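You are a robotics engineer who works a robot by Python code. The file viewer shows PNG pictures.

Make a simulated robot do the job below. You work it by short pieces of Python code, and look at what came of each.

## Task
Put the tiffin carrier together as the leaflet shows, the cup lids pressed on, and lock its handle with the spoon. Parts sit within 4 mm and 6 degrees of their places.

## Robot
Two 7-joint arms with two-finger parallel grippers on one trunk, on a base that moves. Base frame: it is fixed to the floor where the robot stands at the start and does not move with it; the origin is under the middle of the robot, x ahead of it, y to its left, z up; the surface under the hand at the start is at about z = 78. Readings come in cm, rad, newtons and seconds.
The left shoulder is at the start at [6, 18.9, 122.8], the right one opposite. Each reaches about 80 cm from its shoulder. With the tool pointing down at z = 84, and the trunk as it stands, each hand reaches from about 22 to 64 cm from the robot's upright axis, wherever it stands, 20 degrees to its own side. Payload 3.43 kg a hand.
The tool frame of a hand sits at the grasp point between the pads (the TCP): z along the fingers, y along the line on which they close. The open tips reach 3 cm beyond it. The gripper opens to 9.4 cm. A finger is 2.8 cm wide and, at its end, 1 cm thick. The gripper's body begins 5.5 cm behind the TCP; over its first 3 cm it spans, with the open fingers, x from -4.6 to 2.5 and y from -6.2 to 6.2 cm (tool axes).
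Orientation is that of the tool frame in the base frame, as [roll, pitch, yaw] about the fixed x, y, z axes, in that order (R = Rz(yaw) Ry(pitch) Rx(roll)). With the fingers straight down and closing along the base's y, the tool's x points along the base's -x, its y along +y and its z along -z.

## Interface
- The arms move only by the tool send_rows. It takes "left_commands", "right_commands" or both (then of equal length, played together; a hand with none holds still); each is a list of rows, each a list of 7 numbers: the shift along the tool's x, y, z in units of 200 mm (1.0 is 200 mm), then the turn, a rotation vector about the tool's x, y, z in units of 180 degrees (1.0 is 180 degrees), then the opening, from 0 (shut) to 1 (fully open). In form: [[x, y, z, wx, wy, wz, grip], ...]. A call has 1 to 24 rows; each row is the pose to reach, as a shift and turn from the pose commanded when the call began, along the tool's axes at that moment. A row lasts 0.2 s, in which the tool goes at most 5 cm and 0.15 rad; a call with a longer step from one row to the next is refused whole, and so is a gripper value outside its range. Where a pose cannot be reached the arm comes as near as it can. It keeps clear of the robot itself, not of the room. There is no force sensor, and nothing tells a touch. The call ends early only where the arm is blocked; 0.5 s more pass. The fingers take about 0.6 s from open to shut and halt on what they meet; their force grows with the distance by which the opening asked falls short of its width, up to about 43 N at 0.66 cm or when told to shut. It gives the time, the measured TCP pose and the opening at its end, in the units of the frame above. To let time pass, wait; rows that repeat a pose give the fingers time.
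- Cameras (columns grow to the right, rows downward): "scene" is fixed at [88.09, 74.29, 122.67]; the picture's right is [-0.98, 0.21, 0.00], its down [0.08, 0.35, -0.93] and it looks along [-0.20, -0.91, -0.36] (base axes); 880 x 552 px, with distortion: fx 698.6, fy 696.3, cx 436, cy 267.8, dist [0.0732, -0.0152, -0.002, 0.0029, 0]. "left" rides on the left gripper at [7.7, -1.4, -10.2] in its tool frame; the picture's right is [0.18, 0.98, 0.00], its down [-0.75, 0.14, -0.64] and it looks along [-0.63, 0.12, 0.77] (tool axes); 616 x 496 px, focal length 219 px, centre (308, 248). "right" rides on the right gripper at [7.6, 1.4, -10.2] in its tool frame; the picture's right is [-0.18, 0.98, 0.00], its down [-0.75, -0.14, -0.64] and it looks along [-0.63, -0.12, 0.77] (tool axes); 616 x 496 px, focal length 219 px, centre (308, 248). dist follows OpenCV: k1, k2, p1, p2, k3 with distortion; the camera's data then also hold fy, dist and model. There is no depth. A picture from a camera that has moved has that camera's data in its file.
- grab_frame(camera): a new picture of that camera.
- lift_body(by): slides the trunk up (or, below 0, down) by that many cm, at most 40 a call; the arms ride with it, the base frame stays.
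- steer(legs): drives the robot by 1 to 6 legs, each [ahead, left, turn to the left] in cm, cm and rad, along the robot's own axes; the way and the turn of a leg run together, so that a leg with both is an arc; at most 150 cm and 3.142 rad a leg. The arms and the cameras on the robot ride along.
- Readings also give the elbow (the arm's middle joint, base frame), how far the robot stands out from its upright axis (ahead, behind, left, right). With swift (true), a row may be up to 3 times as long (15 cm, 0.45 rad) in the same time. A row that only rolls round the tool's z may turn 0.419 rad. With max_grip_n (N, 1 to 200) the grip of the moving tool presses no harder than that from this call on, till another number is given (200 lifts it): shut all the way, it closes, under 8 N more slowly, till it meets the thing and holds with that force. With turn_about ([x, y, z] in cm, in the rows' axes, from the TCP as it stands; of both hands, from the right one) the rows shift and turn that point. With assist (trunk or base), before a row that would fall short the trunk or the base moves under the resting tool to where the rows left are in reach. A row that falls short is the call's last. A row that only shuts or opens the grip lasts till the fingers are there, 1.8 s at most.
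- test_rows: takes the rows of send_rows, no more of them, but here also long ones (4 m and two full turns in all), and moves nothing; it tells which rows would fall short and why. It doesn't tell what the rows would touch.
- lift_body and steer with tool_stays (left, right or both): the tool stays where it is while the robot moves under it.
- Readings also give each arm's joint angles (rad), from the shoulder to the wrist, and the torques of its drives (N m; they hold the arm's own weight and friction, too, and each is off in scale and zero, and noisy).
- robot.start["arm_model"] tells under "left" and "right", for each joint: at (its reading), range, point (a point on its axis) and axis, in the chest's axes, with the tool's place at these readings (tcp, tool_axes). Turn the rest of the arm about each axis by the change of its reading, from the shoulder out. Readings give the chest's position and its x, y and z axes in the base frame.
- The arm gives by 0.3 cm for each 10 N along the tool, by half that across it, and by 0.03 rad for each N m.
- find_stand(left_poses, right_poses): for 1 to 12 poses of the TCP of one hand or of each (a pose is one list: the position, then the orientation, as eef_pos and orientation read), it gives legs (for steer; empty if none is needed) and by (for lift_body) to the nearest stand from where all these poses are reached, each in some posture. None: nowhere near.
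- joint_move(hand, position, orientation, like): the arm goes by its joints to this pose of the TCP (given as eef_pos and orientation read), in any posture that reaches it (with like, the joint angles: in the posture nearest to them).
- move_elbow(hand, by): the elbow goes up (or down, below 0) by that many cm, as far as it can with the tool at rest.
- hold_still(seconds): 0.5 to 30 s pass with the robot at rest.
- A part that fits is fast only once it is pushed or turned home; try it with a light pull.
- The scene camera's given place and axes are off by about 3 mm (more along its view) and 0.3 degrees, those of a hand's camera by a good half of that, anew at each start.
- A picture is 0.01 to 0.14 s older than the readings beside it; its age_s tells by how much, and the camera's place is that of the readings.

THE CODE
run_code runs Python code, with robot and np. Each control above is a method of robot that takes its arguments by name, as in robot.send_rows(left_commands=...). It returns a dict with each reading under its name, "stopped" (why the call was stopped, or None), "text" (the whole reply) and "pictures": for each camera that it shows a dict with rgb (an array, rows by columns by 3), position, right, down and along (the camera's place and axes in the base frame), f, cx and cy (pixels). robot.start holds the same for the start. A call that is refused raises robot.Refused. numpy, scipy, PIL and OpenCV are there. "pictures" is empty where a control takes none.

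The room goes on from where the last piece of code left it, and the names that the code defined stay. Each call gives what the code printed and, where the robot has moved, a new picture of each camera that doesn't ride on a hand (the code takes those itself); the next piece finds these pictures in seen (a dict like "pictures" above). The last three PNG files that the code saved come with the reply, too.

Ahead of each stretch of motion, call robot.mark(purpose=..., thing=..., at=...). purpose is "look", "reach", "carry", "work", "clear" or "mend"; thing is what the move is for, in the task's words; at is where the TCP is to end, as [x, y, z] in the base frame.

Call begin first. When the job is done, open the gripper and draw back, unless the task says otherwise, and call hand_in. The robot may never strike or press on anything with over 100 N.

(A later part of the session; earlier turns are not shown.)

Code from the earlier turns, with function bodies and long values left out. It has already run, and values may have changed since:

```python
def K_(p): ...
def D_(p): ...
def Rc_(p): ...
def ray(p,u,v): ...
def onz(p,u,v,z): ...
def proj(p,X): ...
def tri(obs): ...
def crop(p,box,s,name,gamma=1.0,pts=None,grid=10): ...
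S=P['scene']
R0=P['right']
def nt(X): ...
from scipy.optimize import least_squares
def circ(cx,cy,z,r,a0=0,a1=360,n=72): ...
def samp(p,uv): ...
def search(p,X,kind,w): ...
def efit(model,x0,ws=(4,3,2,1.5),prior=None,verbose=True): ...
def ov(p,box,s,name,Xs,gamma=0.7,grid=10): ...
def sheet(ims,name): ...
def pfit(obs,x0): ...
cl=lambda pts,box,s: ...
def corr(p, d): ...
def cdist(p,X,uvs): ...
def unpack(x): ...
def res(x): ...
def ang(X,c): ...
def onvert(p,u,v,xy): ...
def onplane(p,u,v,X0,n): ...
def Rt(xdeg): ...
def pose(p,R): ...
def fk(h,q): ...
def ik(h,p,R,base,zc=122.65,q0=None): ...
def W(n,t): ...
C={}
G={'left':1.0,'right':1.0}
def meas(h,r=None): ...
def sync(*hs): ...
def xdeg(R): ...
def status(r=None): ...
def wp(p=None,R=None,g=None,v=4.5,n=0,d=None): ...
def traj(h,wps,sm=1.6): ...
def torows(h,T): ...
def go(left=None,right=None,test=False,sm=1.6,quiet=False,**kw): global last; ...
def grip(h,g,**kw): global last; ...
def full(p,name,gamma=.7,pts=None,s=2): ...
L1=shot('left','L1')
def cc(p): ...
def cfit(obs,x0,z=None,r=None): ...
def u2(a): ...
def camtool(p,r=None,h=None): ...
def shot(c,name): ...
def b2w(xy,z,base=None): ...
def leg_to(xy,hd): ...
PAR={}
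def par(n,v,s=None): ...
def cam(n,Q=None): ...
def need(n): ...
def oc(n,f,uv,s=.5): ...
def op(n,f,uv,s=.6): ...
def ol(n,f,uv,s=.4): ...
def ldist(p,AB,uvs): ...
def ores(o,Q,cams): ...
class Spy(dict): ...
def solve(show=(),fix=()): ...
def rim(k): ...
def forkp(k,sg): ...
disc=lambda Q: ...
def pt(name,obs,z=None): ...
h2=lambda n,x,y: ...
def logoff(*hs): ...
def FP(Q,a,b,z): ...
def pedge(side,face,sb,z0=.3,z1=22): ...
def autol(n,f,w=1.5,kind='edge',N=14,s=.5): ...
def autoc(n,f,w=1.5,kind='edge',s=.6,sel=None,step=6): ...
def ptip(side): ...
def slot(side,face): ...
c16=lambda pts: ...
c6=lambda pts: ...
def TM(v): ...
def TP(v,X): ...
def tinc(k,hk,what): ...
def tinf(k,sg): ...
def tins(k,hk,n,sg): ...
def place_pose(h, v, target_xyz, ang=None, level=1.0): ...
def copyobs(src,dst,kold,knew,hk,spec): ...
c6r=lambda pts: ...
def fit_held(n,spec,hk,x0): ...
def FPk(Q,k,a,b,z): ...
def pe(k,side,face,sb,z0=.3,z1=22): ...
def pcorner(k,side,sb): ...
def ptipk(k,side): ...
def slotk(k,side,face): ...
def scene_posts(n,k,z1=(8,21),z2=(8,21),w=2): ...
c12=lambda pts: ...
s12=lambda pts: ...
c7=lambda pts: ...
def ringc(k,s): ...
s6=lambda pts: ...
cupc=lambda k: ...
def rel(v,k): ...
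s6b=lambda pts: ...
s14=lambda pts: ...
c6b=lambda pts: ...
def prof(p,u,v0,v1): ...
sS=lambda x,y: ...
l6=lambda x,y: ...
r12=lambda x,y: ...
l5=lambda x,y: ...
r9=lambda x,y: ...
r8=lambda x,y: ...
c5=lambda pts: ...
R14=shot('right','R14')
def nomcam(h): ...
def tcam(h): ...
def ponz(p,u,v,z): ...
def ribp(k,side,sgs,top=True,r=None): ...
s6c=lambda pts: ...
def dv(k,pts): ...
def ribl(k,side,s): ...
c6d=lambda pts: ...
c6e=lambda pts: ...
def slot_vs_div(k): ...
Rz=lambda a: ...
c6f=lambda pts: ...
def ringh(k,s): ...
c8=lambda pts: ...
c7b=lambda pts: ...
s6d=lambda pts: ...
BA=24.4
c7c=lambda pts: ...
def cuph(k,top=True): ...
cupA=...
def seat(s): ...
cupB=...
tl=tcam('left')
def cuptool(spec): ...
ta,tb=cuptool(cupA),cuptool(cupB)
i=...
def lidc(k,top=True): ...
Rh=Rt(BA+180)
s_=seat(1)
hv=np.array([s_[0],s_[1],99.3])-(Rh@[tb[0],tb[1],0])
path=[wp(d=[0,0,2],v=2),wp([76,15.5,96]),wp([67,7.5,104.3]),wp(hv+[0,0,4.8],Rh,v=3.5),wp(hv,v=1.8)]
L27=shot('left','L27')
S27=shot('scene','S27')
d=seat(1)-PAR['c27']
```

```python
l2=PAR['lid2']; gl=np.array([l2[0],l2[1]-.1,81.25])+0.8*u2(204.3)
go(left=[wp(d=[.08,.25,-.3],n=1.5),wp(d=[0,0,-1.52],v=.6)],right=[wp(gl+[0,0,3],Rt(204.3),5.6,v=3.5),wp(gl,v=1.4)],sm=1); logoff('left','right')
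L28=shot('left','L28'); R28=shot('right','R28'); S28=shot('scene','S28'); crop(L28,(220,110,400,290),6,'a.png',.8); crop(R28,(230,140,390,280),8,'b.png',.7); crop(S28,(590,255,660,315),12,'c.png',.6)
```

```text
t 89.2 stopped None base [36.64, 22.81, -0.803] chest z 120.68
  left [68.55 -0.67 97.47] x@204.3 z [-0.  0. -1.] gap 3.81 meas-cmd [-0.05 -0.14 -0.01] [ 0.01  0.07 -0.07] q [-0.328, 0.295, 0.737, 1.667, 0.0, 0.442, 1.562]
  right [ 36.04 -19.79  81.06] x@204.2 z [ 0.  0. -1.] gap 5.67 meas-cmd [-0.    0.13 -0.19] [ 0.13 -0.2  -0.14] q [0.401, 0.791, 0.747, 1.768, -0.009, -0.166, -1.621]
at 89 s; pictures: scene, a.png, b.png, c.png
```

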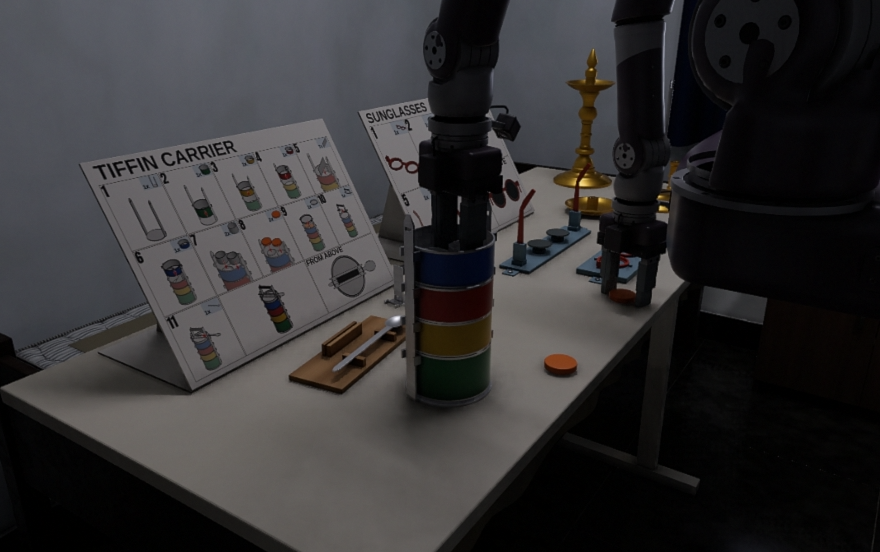

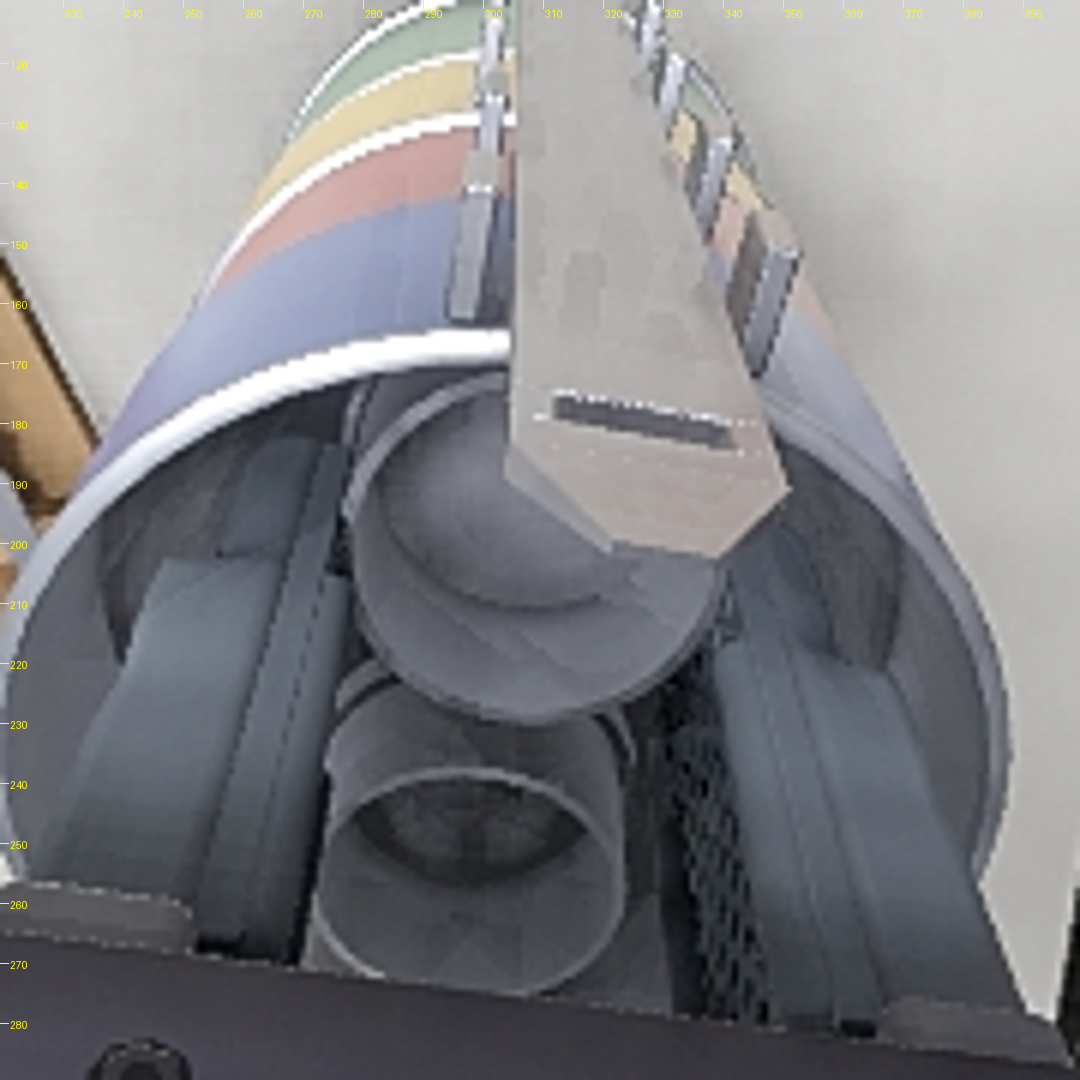

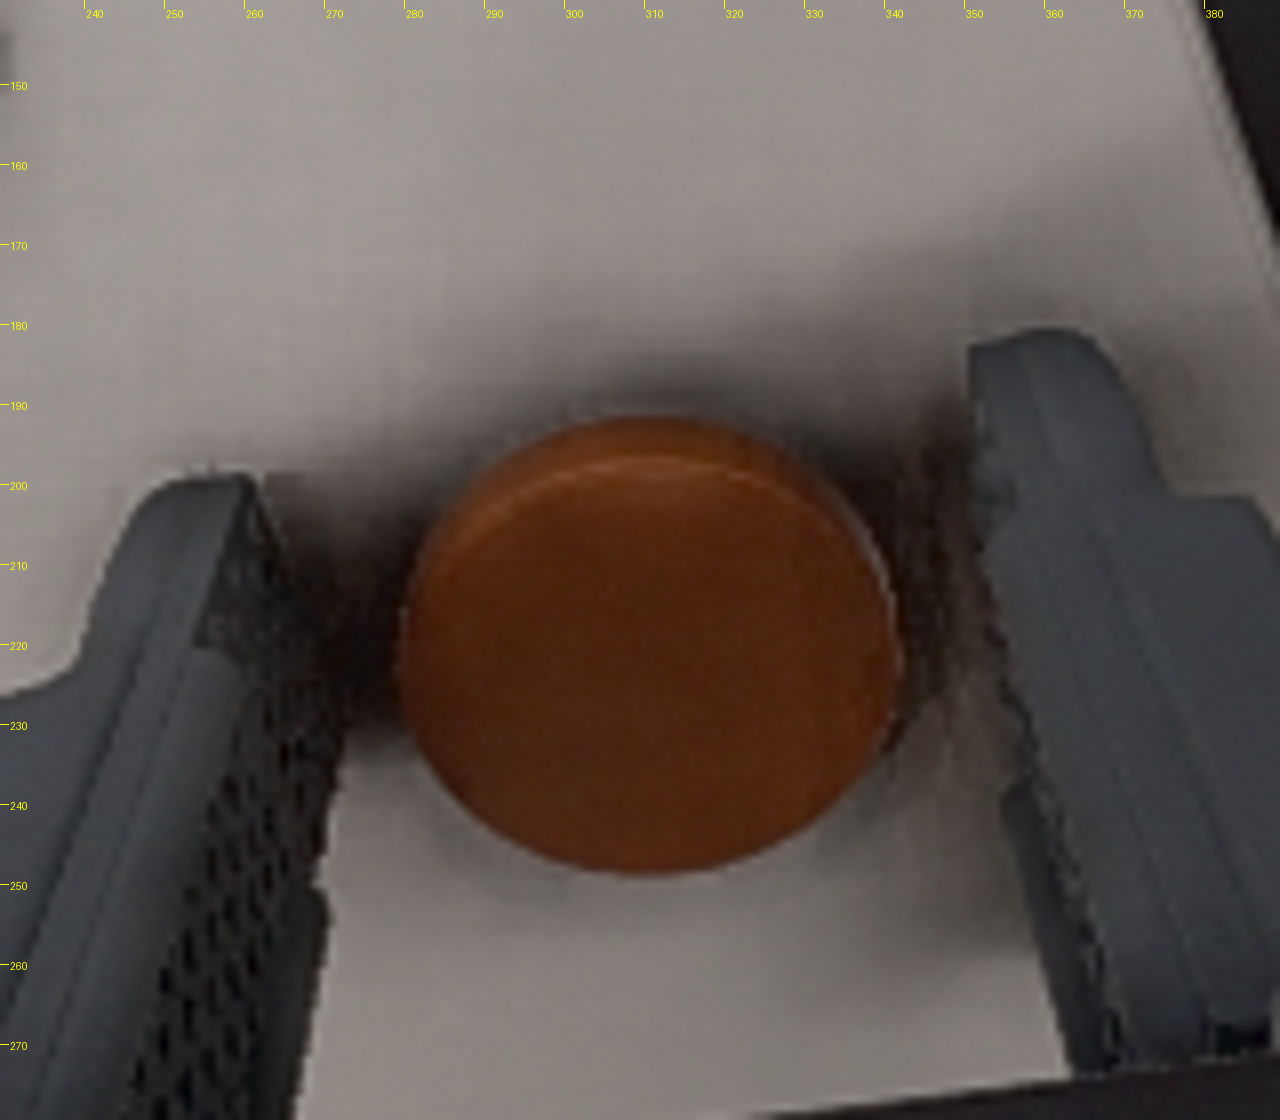

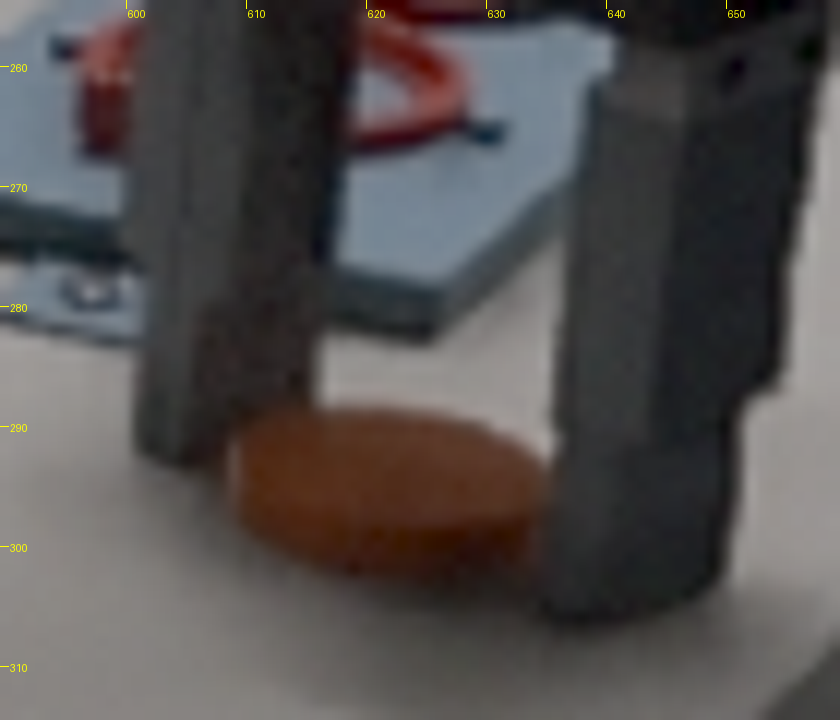

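```python
c8r=lambda pts:cl(pts,(230,140),8)
top=c8r([(650,458),(760,478),(850,545),(900,650),(870,765),(780,845),(650,878),(520,850),(430,770),(399,660),(450,545),(540,482)]); bot=c8r([(470,500),(550,438),(650,413),(750,432),(830,490)])
tr=tcam('right')
r=least_squares(lambda v:np.r_[cdist(tr,circ(v[0],v[1],v[2],2.1,n=360),top),cdist(tr,circ(v[0],v[1],v[3],2.1,n=360),bot)],[-.8,0,2.2,3]); print(r.x,abs(r.fun).max())
for uv in c8r([(254,475),(969,346)]): print('tip',onplane(tr,*uv,[1.4,0,0],np.array([1.,0,0])),onplane(tr,*uv,[0,np.sign(uv[0]-308)*2.83,0],np.array([0,1.,0])))
oc('R28',lidc('lid2'),top,.5); need('S28')
solve(show=['lid','lid2','zt','dright','nR28'])
```

```text
[-0.78 -0.03  2.26  2.98] 1.0869491667701512
tip [ 1.4  -2.92  2.94] [ 1.52 -2.83  2.68]
tip [1.4  2.88 3.01] [1.6  2.83 2.57]
lid [2.07 0.99] +- [0.01 0.03]
lid2 [ 36.76 -19.5 ] +- [0.05 0.05]
zt [77.91] +- [0.14]
dright [-0.1   0.08  0.29  0.02 -0.19 -0.01] +- [0.05 0.09 0.11 0.08 0.08 0.08]
nR28 [-0.    0.04  0.07  0.01 -0.   -0.  ] +- [0.05 0.05 0.07 0.1  0.1  0.1 ]
  bad 18 R0 c [ 0.5 -2.4 -3.2 -2.1 -0.5]
  bad 98 R8 c [ 2.3 -0.2 -1.  -0.8 -0.4  1.   1.1  0.2 -0.2  0.1  0.2  0.3  2.8]
  bad 123 R12 c [-3.3 -0.   0.7  0.4 -0.2  0.3  0.6  0.7]
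  bad 219 L20 p [0.5 1.9 0.6 2.7]
at 89 s; pictures: none, as the robot has not moved
```

```python
robot.mark(purpose='clear',thing='cup',at=[89,6,106])
G['left']=4.5/9.4;G['right']=0
last=robot.send_rows(left_commands=[[0,0,0,0,0,0,G['left']]],right_commands=[[0,0,0,0,0,0,0]]); print(last['left_finger_gap'],last['right_finger_gap'],last['stopped'])
R29=shot('right','R29')
cAxy=np.array([72.0,.82,0]); hv=cAxy+0.78*u2(204.3)+[0,0,100.3]
lp=[wp(d=[0,0,3],v=1.6),wp(d=[0,0,3.5],v=3),wp([73,8,106.5],Rt(180)),wp([89,6,106],Rt(85))]
rp=[wp(d=[0,0,2],v=2),wp([44,-13,97],v=3.5),wp([57,1,104],v=2.8),wp([68.5,6,104.3],v=2.8),wp(hv+[0,0,4],Rt(204.3),v=3),wp(hv,v=1.8)]
go(left=lp,right=rp,test=True)
for h,w in(('left',lp),('right',rp)): print(h,[ (t[0].round(0).tolist(),round(xdeg(t[1]))) for t in traj(h,w)[::2]])
```

```text
4.54 3.99 None
24 rows: every row is in reach
left [([69.0, -1.0, 98.0], 204), ([69.0, -1.0, 101.0], 204), ([70.0, 2.0, 105.0], 196), ([73.0, 7.0, 106.0], 180), ([76.0, 8.0, 106.0], 165), ([78.0, 7.0, 106.0], 149), ([81.0, 7.0, 106.0], 133), ([84.0, 7.0, 106.0], 118), ([86.0, 6.0, 106.0], 102), ([89.0, 6.0, 106.0], 87)]
right [([36.0, -20.0, 82.0], 204), ([38.0, -18.0, 86.0], 204), ([41.0, -16.0, 92.0], 204), ([44.0, -13.0, 97.0], 204), ([48.0, -9.0, 99.0], 204), ([51.0, -5.0, 101.0], 204), ([55.0, -1.0, 103.0], 204), ([59.0, 2.0, 104.0], 204), ([64.0, 4.0, 104.0], 204), ([69.0, 5.0, 104.0], 204), ([71.0, 1.0, 104.0], 204), ([71.0, 0.0, 101.0], 204)]
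at 90 s; pictures: scene
```

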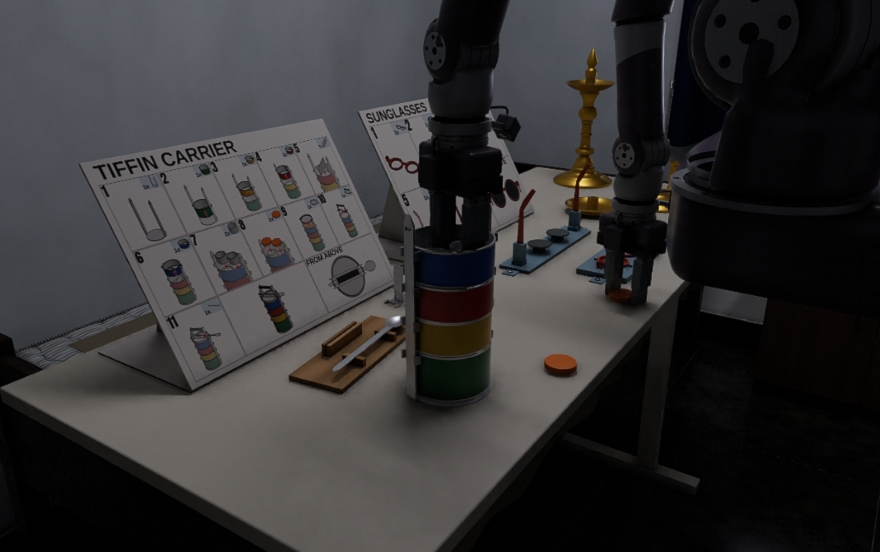

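```python
hv[2]=99.8; rp[-1]=wp(hv,v=1.8)
robot.mark(purpose='carry',thing='cup lid',at=[float(hv[0]),float(hv[1]),98.7])
go(left=lp,right=rp); logoff('left','right')
R30=shot('right','R30'); S30=shot('scene','S30'); L30=shot('left','L30'); crop(R30,(220,90,400,290),7,'a.png',.6); crop(S30,(385,180,515,280),9,'b.png',.6); crop(L30,(20,130,240,330),6,'c.png',.9)
```

```text
t 96.3 stopped None base [36.64, 22.8, -0.803] chest z 120.65
  left [ 89.07   5.96 106.04] x@85.1 z [-0.  0. -1.] gap 4.54 meas-cmd [ 0.07 -0.04  0.04] [0.12 0.08 0.08] q [0.183, 0.4, 0.494, 1.424, -0.002, 0.824, -1.03]
  right [71.03  0.61 99.8 ] x@204.2 z [-0.  0. -1.] gap 3.99 meas-cmd [-0.26  0.11  0.  ] [ 0.08  0.04 -0.14] q [-0.71, 0.675, 0.274, 1.522, 0.003, 0.668, -0.52]
at 96 s; pictures: scene, a.png, b.png, c.png
```

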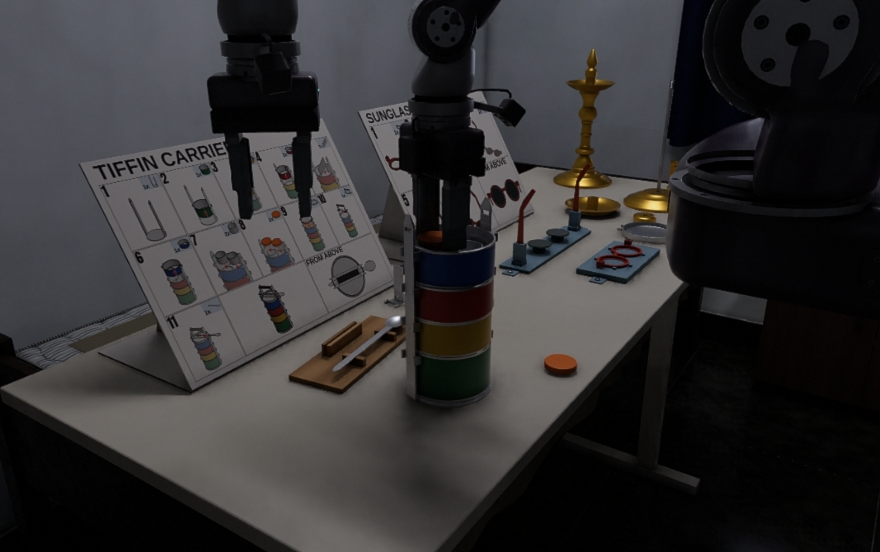

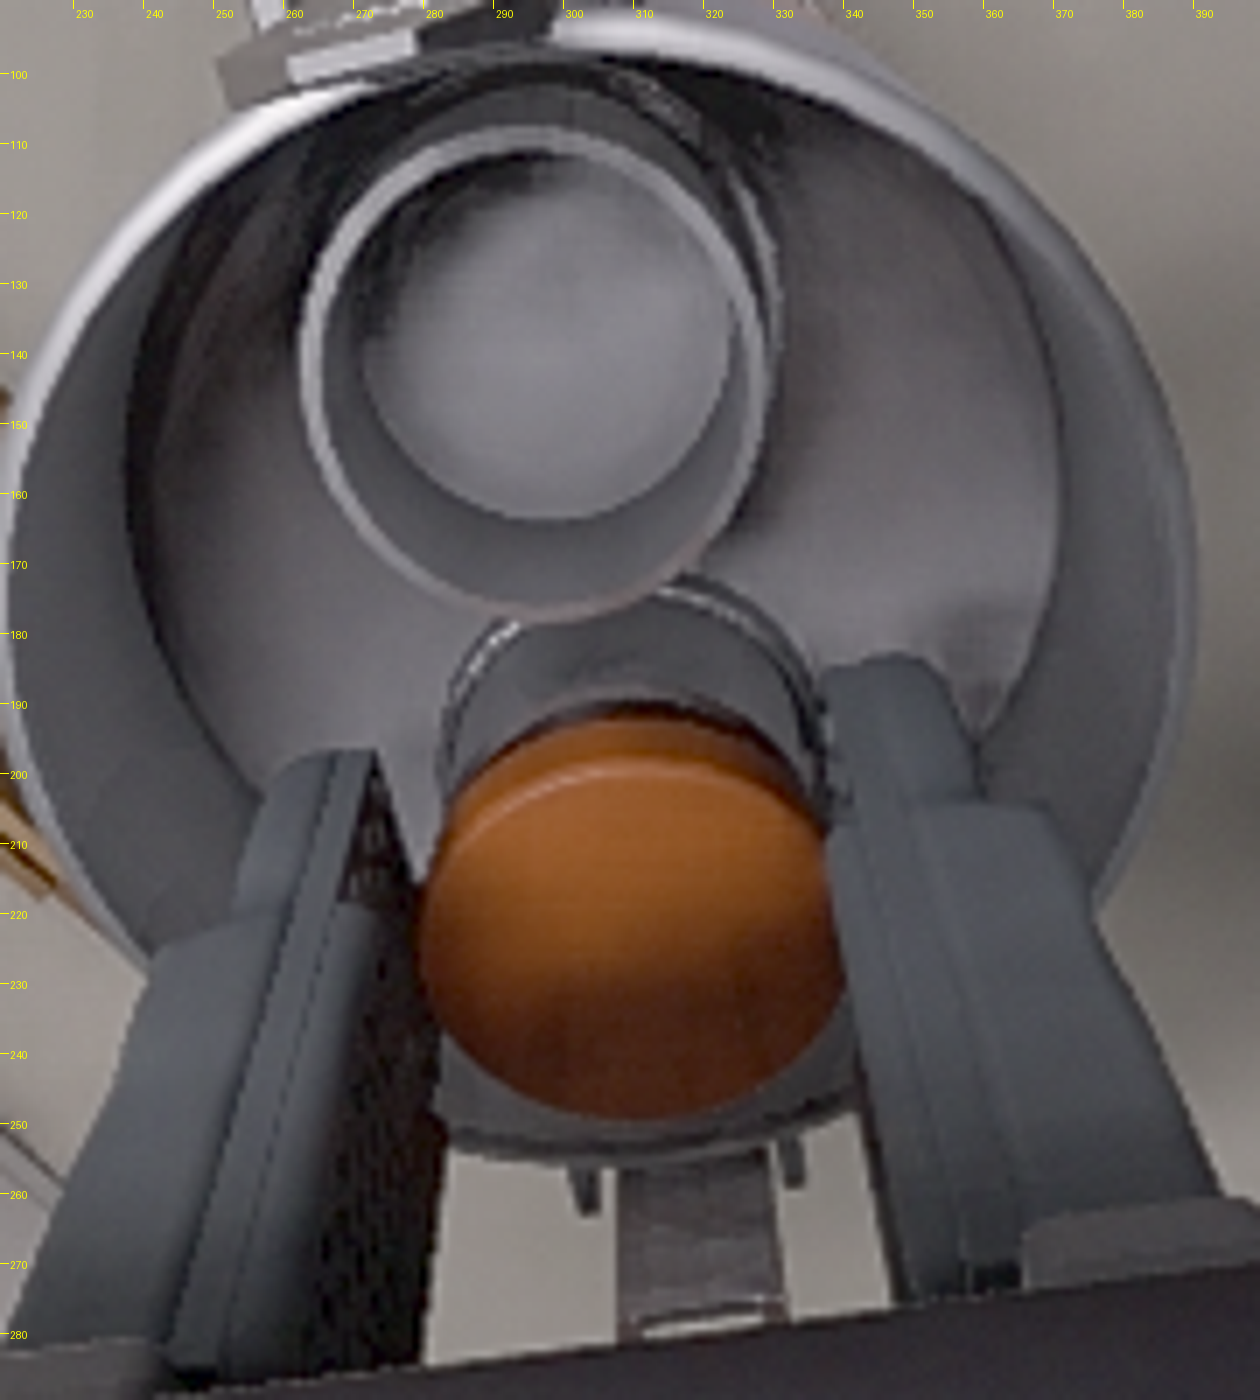

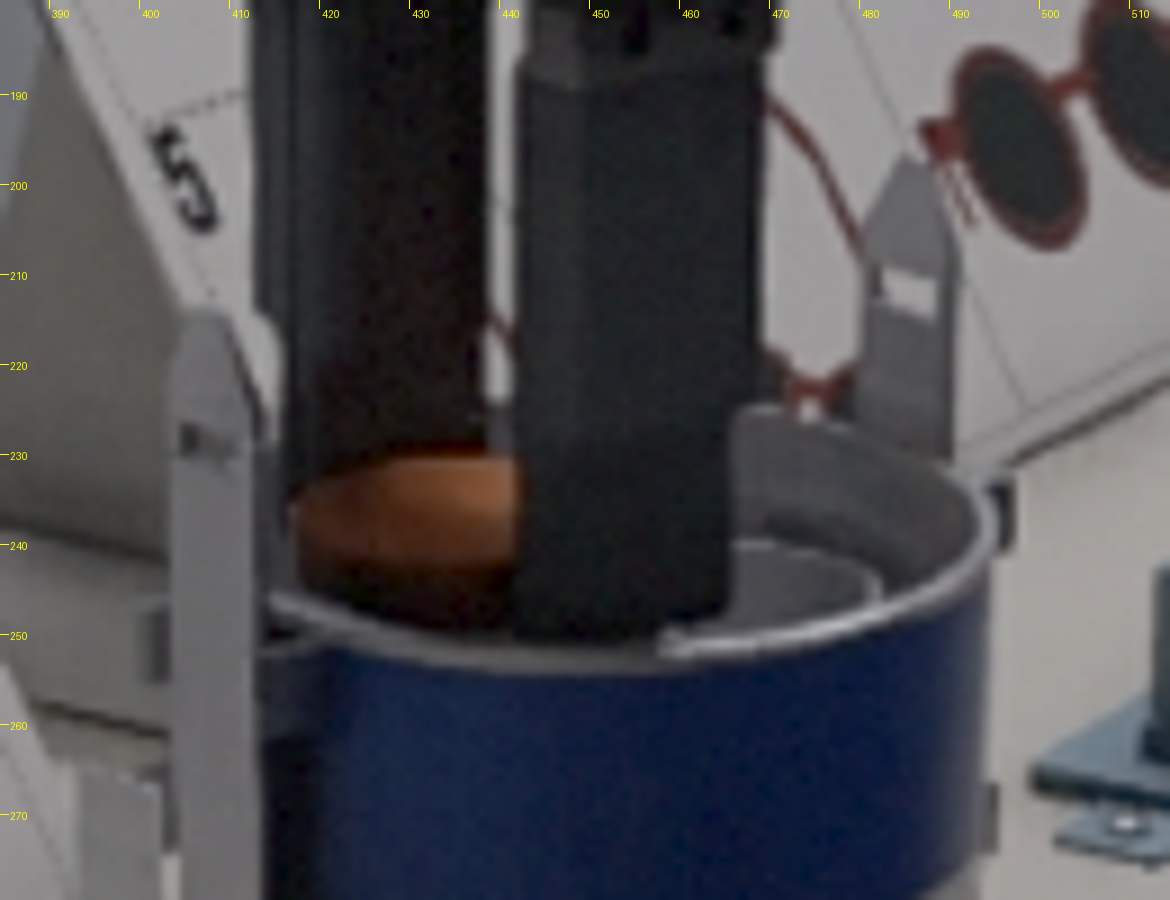

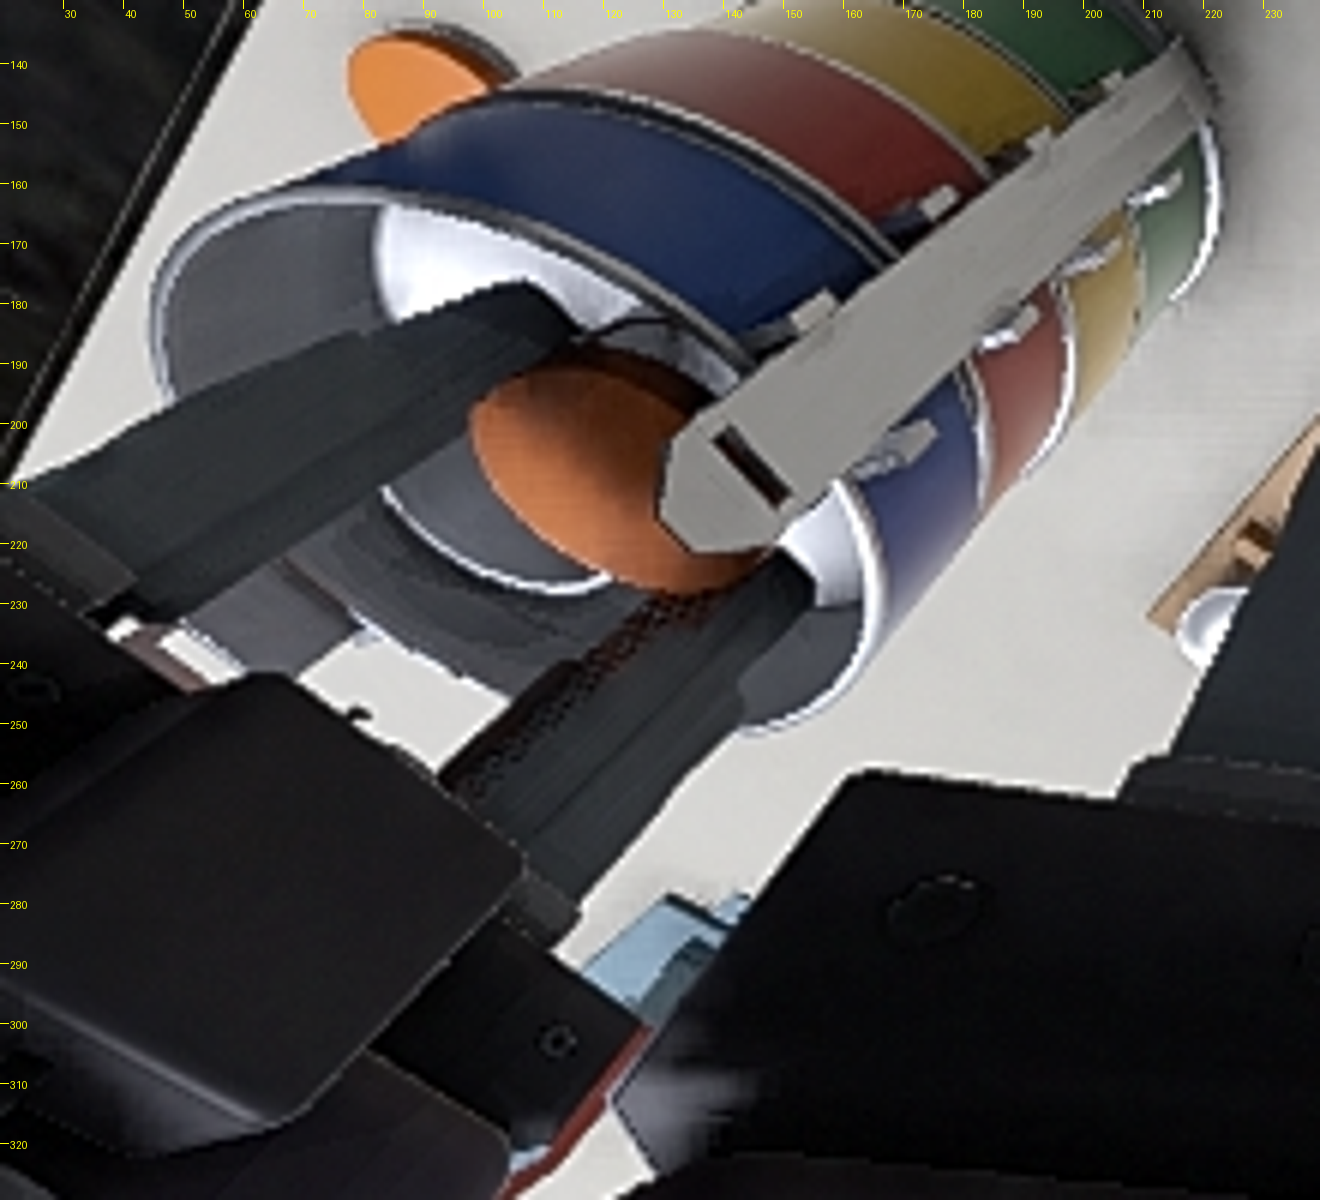

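```python
oc('R30',tinc('bF','h','rim'),c7c([(130,945),(40,780),(2,600),(25,420),(110,240),(240,115),(600,30),(760,55),(920,135),(1060,260),(1155,420),(1186,600),(1160,770),(1110,890)]),.7)
op('R30',tinf('bF',[(-1,1),(-1,-1)]),c7c([(588,1214),(794,1186)]),.8)
oc('R30',ringh('bF',-1),c7c([(515,625),(470,670),(447,740),(670,590),(740,615),(795,670),(818,740)]),.6)
par('cB',[67.7,-1.15,95.7]); oc('R30',cuph('cB'),c7c([(530,138),(640,165),(730,260),(760,380),(735,490),(660,580),(550,612),(440,590),(350,505),(312,380),(335,250),(420,165)]),.5)
oc('R30',lambda Q:circ(Q['cB'][0],Q['cB'][1],Q['cB'][2]-Q['cup'][1]+.2,1.83,n=240),c7c([(365,370),(400,455),(470,505),(550,519),(640,495),(710,420),(732,330)]),1.)
oc('S30',cuph('cB'),cl([(745,541),(800,546),(850,560),(877,585)],(385,180),9),.5)
oc('R30',cuph('cA'),c7c([(480,752),(540,712),(630,692),(720,708),(790,755)]),.5)
c7b=lambda pts:cl(pts,(220,110),7)
oc('L28',cuph('cA'),cl([(470,774),(550,787),(608,830),(623,890),(600,950),(545,988),(380,974),(332,930),(320,875),(345,820),(400,785)],(220,110),6),.5)
oc('L28',tinc('bF','h','rim'),cl([(5,620),(70,520),(200,418),(340,364),(480,345),(800,430),(900,500),(975,610),(998,730),(985,850)],(220,110),6),.6)
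oc('S27',cuph('cA'),cl([(400,610),(460,607),(520,612),(565,628)],(385,180),9),.6)
c6g=lambda pts:cl(pts,(20,130),6)
oc('L30',tinc('bF','h','rim'),c6g([(165,380),(158,300),(195,230),(270,200),(360,194),(480,220),(600,280),(720,360),(850,500),(873,590),(855,675),(800,718),(750,732)]),.7)
oc('L30',cuph('cB'),c6g([(388,492),(440,545),(500,578),(560,589),(605,577)]),.6)
op('L30',slotk('F2',1,1),c6g([(775,512),(712,442),(732,420),(795,492)]),.8)
ol('L30',pe('F2',1,0,1),c6g([(760,365),(950,222),(1120,85)]),.7);ol('L30',pe('F2',1,1,-1),c6g([(850,462),(1050,280),(1150,175)]),.7)
def lidh(k,d=0): return lambda Q:circ(Q[k][0],Q[k][1],Q[k][2]-d,2.09,n=240)
lidA=[c7c([(635,760),(735,778),(810,835),(835,990),(800,1050),(720,1105),(630,1121),(530,1100),(450,1035),(417,935),(450,840),(530,780)]),c7c([(480,785),(550,733),(630,715),(720,732),(790,785)])]
par('l30',[71.9,.85,97.5]); oc('R30',lidh('l30'),lidA[0],.5); oc('R30',lidh('l30',.72),lidA[1],.5)
oc('S30',lidh('l30'),cl([(297,515),(340,475),(420,456),(500,455),(330,550),(420,567),(500,566)],(385,180),9),.5)
oc('L30',lidh('l30'),c6g([(470,425),(500,380),(560,363),(640,385),(490,490),(560,550),(640,588),(700,593),(750,570)]),.6)
solve(show=['dright','dleft','F2','bF','cA','cB','l30']); print(rel(PAR['bF'],'F2'))
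print('A',seat(-1)-PAR['cA'],'B',seat(1)-PAR['cB'],'lid->cup',PAR['cA']-PAR['l30'])
```

```text
dright [-0.09  0.08  0.28  0.04 -0.19  0.01] +- [0.05 0.09 0.11 0.08 0.08 0.08]
dleft [ 0.19  0.26  0.13 -0.07 -0.02 -0.04] +- [0.04 0.09 0.1  0.06 0.07 0.07]
F2 [70.04  0.03 24.3 ] +- [0.03 0.04 0.14]
bF [ 69.83  -0.14  97.22   0.11   0.23 204.14] +- [0.03 0.04 0.13 0.17 0.19 0.19]
cA [71.84  0.79 95.73] +- [0.04 0.04 0.13]
cB [67.62 -1.15 95.72] +- [0.04 0.04 0.13]
l30 [71.77  0.73 97.68] +- [0.04 0.04 0.13]
  bad 18 R0 c [ 0.5 -2.4 -3.2 -2.1 -0.5]
  bad 98 R8 c [ 2.3 -0.2 -1.  -0.8 -0.4  1.   1.1  0.2 -0.2  0.1  0.2  0.3  2.8]
  bad 123 R12 c [-3.2 -0.   0.7  0.4 -0.2  0.3  0.6  0.7]
  bad 219 L20 p [0.5 2.  0.7 2.7]
along -0.27 across -0.07 z 97.22 tilt 0.1 0.2 ang -0.2
A [0.14 0.04 1.48] B [0.05 0.05 1.5 ] lid->cup [ 0.07  0.06 -1.95]
at 96 s; pictures: none, as the robot has not moved
```

```python
robot.mark(purpose='work',thing='cup lid',at=(C['right'][0]+[.07,.06,-1.3]).tolist())
tq0=last['right_joint torques']
go(right=[wp(d=[.07,.06,-.5],n=1.5),wp(d=[0,0,-1.3],v=.4)],sm=.8); print(tq0,last['right_joint torques'])
R31=shot('right','R31'); S31=shot('scene','S31'); L31=shot('left','L31'); crop(R31,(220,90,400,290),7,'a.png',.6); crop(S31,(385,180,515,280),9,'b.png',.6); crop(L31,(40,150,180,260),9,'c.png',.7)
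```

```text
t 97.7 stopped None base [36.64, 22.81, -0.803] chest z 120.56
  left [ 88.8    5.93 106.13] x@85.1 z [-0.  0. -1.] gap 4.54 meas-cmd [-0.2  -0.07  0.13] [0.12 0.08 0.08] q [0.183, 0.405, 0.494, 1.421, -0.002, 0.824, -1.031]
  right [71.28  0.7  98.59] x@204.3 z [ 0.    0.01 -1.  ] gap 3.99 meas-cmd [-0.08  0.14  0.59] [ 0.36 -0.15 -0.03] q [-0.709, 0.71, 0.281, 1.499, 0.01, 0.648, -0.529]
[-0.08, -13.68, -9.01, -3.56, 0.2, 0.06, 0.08] [-0.34, -7.63, -5.43, -2.01, 0.0, -0.48, 0.19]
at 98 s; pictures: scene, a.png, b.png, c.png
```

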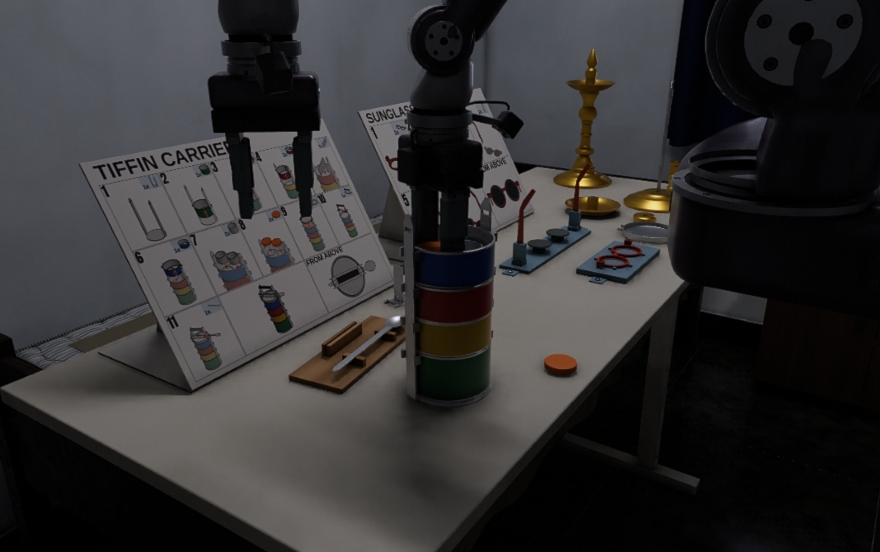

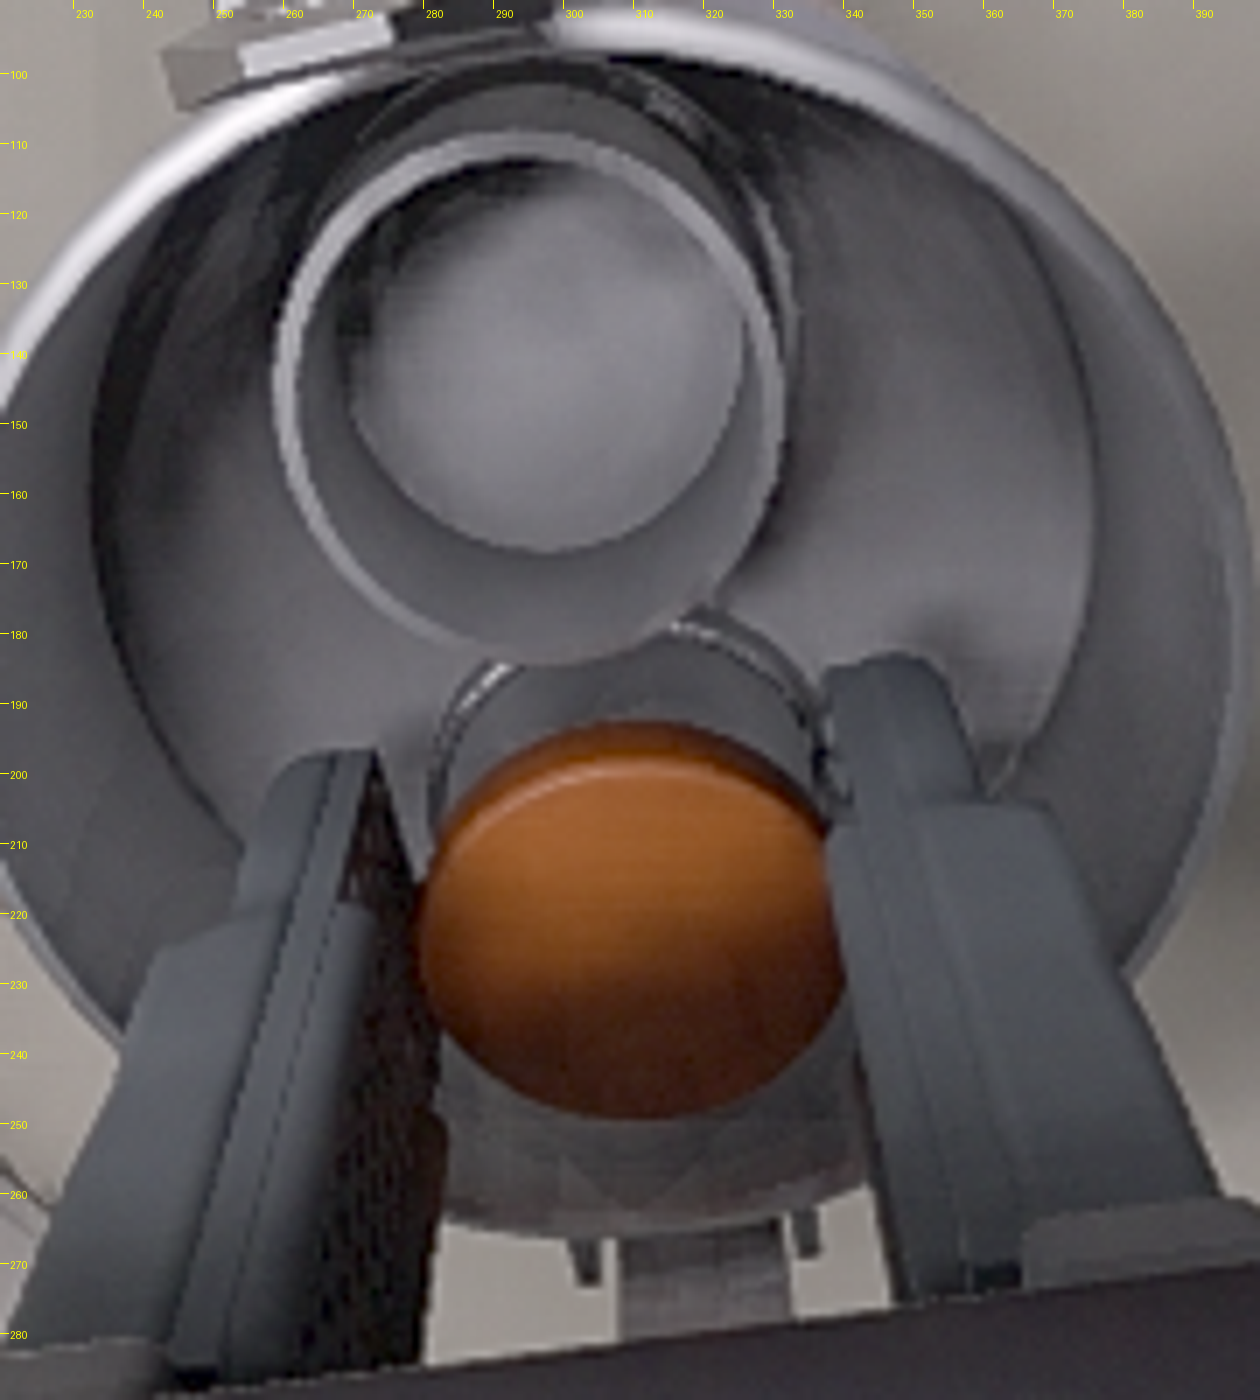

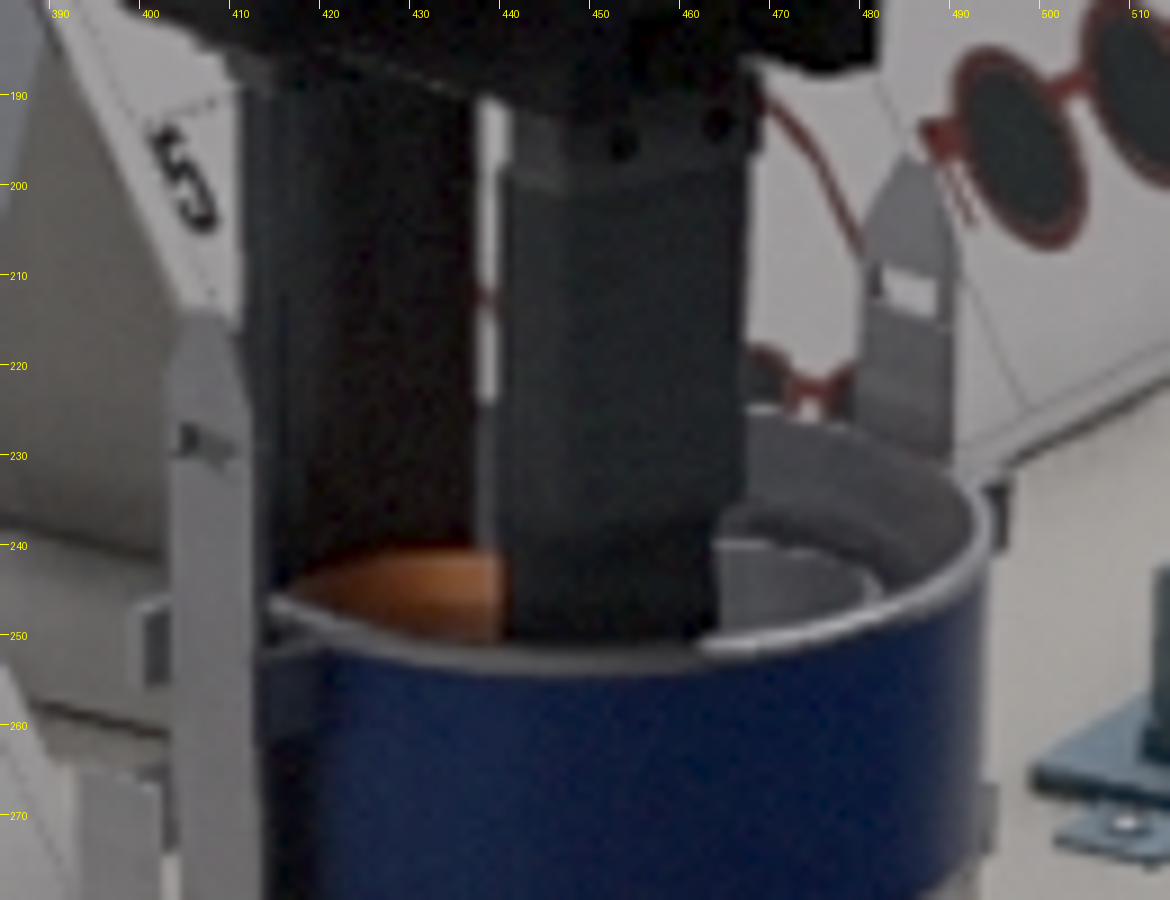

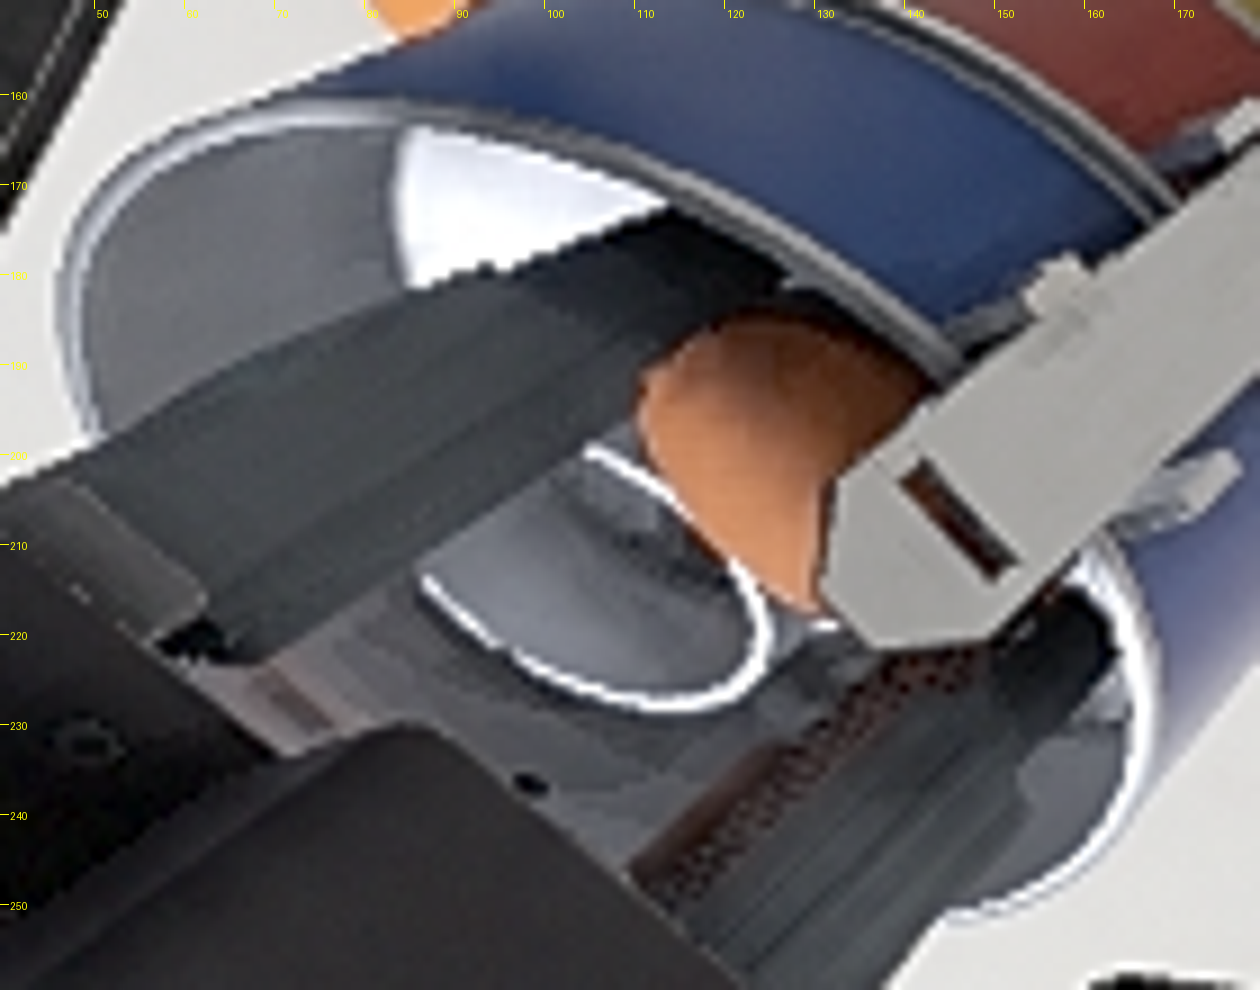

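```python
go(right=[wp(d=[0,0,-.4],n=1.5),wp(n=1)],sm=.5); print(last['right_joint torques'])
go(right=[wp(d=[0,0,1.8],v=.6)],sm=.6); print(last['right_joint torques'])
R32=shot('right','R32'); L32=shot('left','L32'); i=[crop(p,(270,165,350,255),6.5,'a.png',.5) for p in(R30,R31,R32)]; sheet(i,'a.png'); crop(L32,(40,150,180,260),9,'c.png',.6)
```

```text
t 98.4 stopped None base [36.64, 22.8, -0.803] chest z 120.63
  left [ 88.76   5.94 106.15] x@85.1 z [ 0.  0. -1.] gap 4.54 meas-cmd [-0.24 -0.06  0.15] [ 0.11 -0.04  0.08] q [0.183, 0.407, 0.492, 1.419, -0.002, 0.826, -1.03]
  right [71.3   0.69 98.5 ] x@204.1 z [ 0.    0.01 -1.  ] gap 3.99 meas-cmd [-0.06  0.13  0.9 ] [ 0.36 -0.15 -0.2 ] q [-0.707, 0.716, 0.281, 1.494, 0.012, 0.649, -0.531]
[-0.44, -5.3, -3.59, -0.87, 0.07, -0.77, 0.12]
t 99.6 stopped None base [36.65, 22.8, -0.803] chest z 120.6
  left [ 89.07   5.96 106.05] x@85.1 z [-0.  0. -1.] gap 4.54 meas-cmd [ 0.07 -0.04  0.05] [0.12 0.08 0.08] q [0.183, 0.401, 0.494, 1.422, -0.002, 0.826, -1.03]
  right [71.16  0.6  99.33] x@204.2 z [-0.  0. -1.] gap 3.99 meas-cmd [-0.2   0.04 -0.07] [ 0.14  0.06 -0.09] q [-0.712, 0.688, 0.278, 1.51, 0.003, 0.665, -0.52]
[-0.59, -13.0, -9.42, -4.1, 0.18, 0.22, 0.14]
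at 100 s; pictures: scene, a.png, c.png
```

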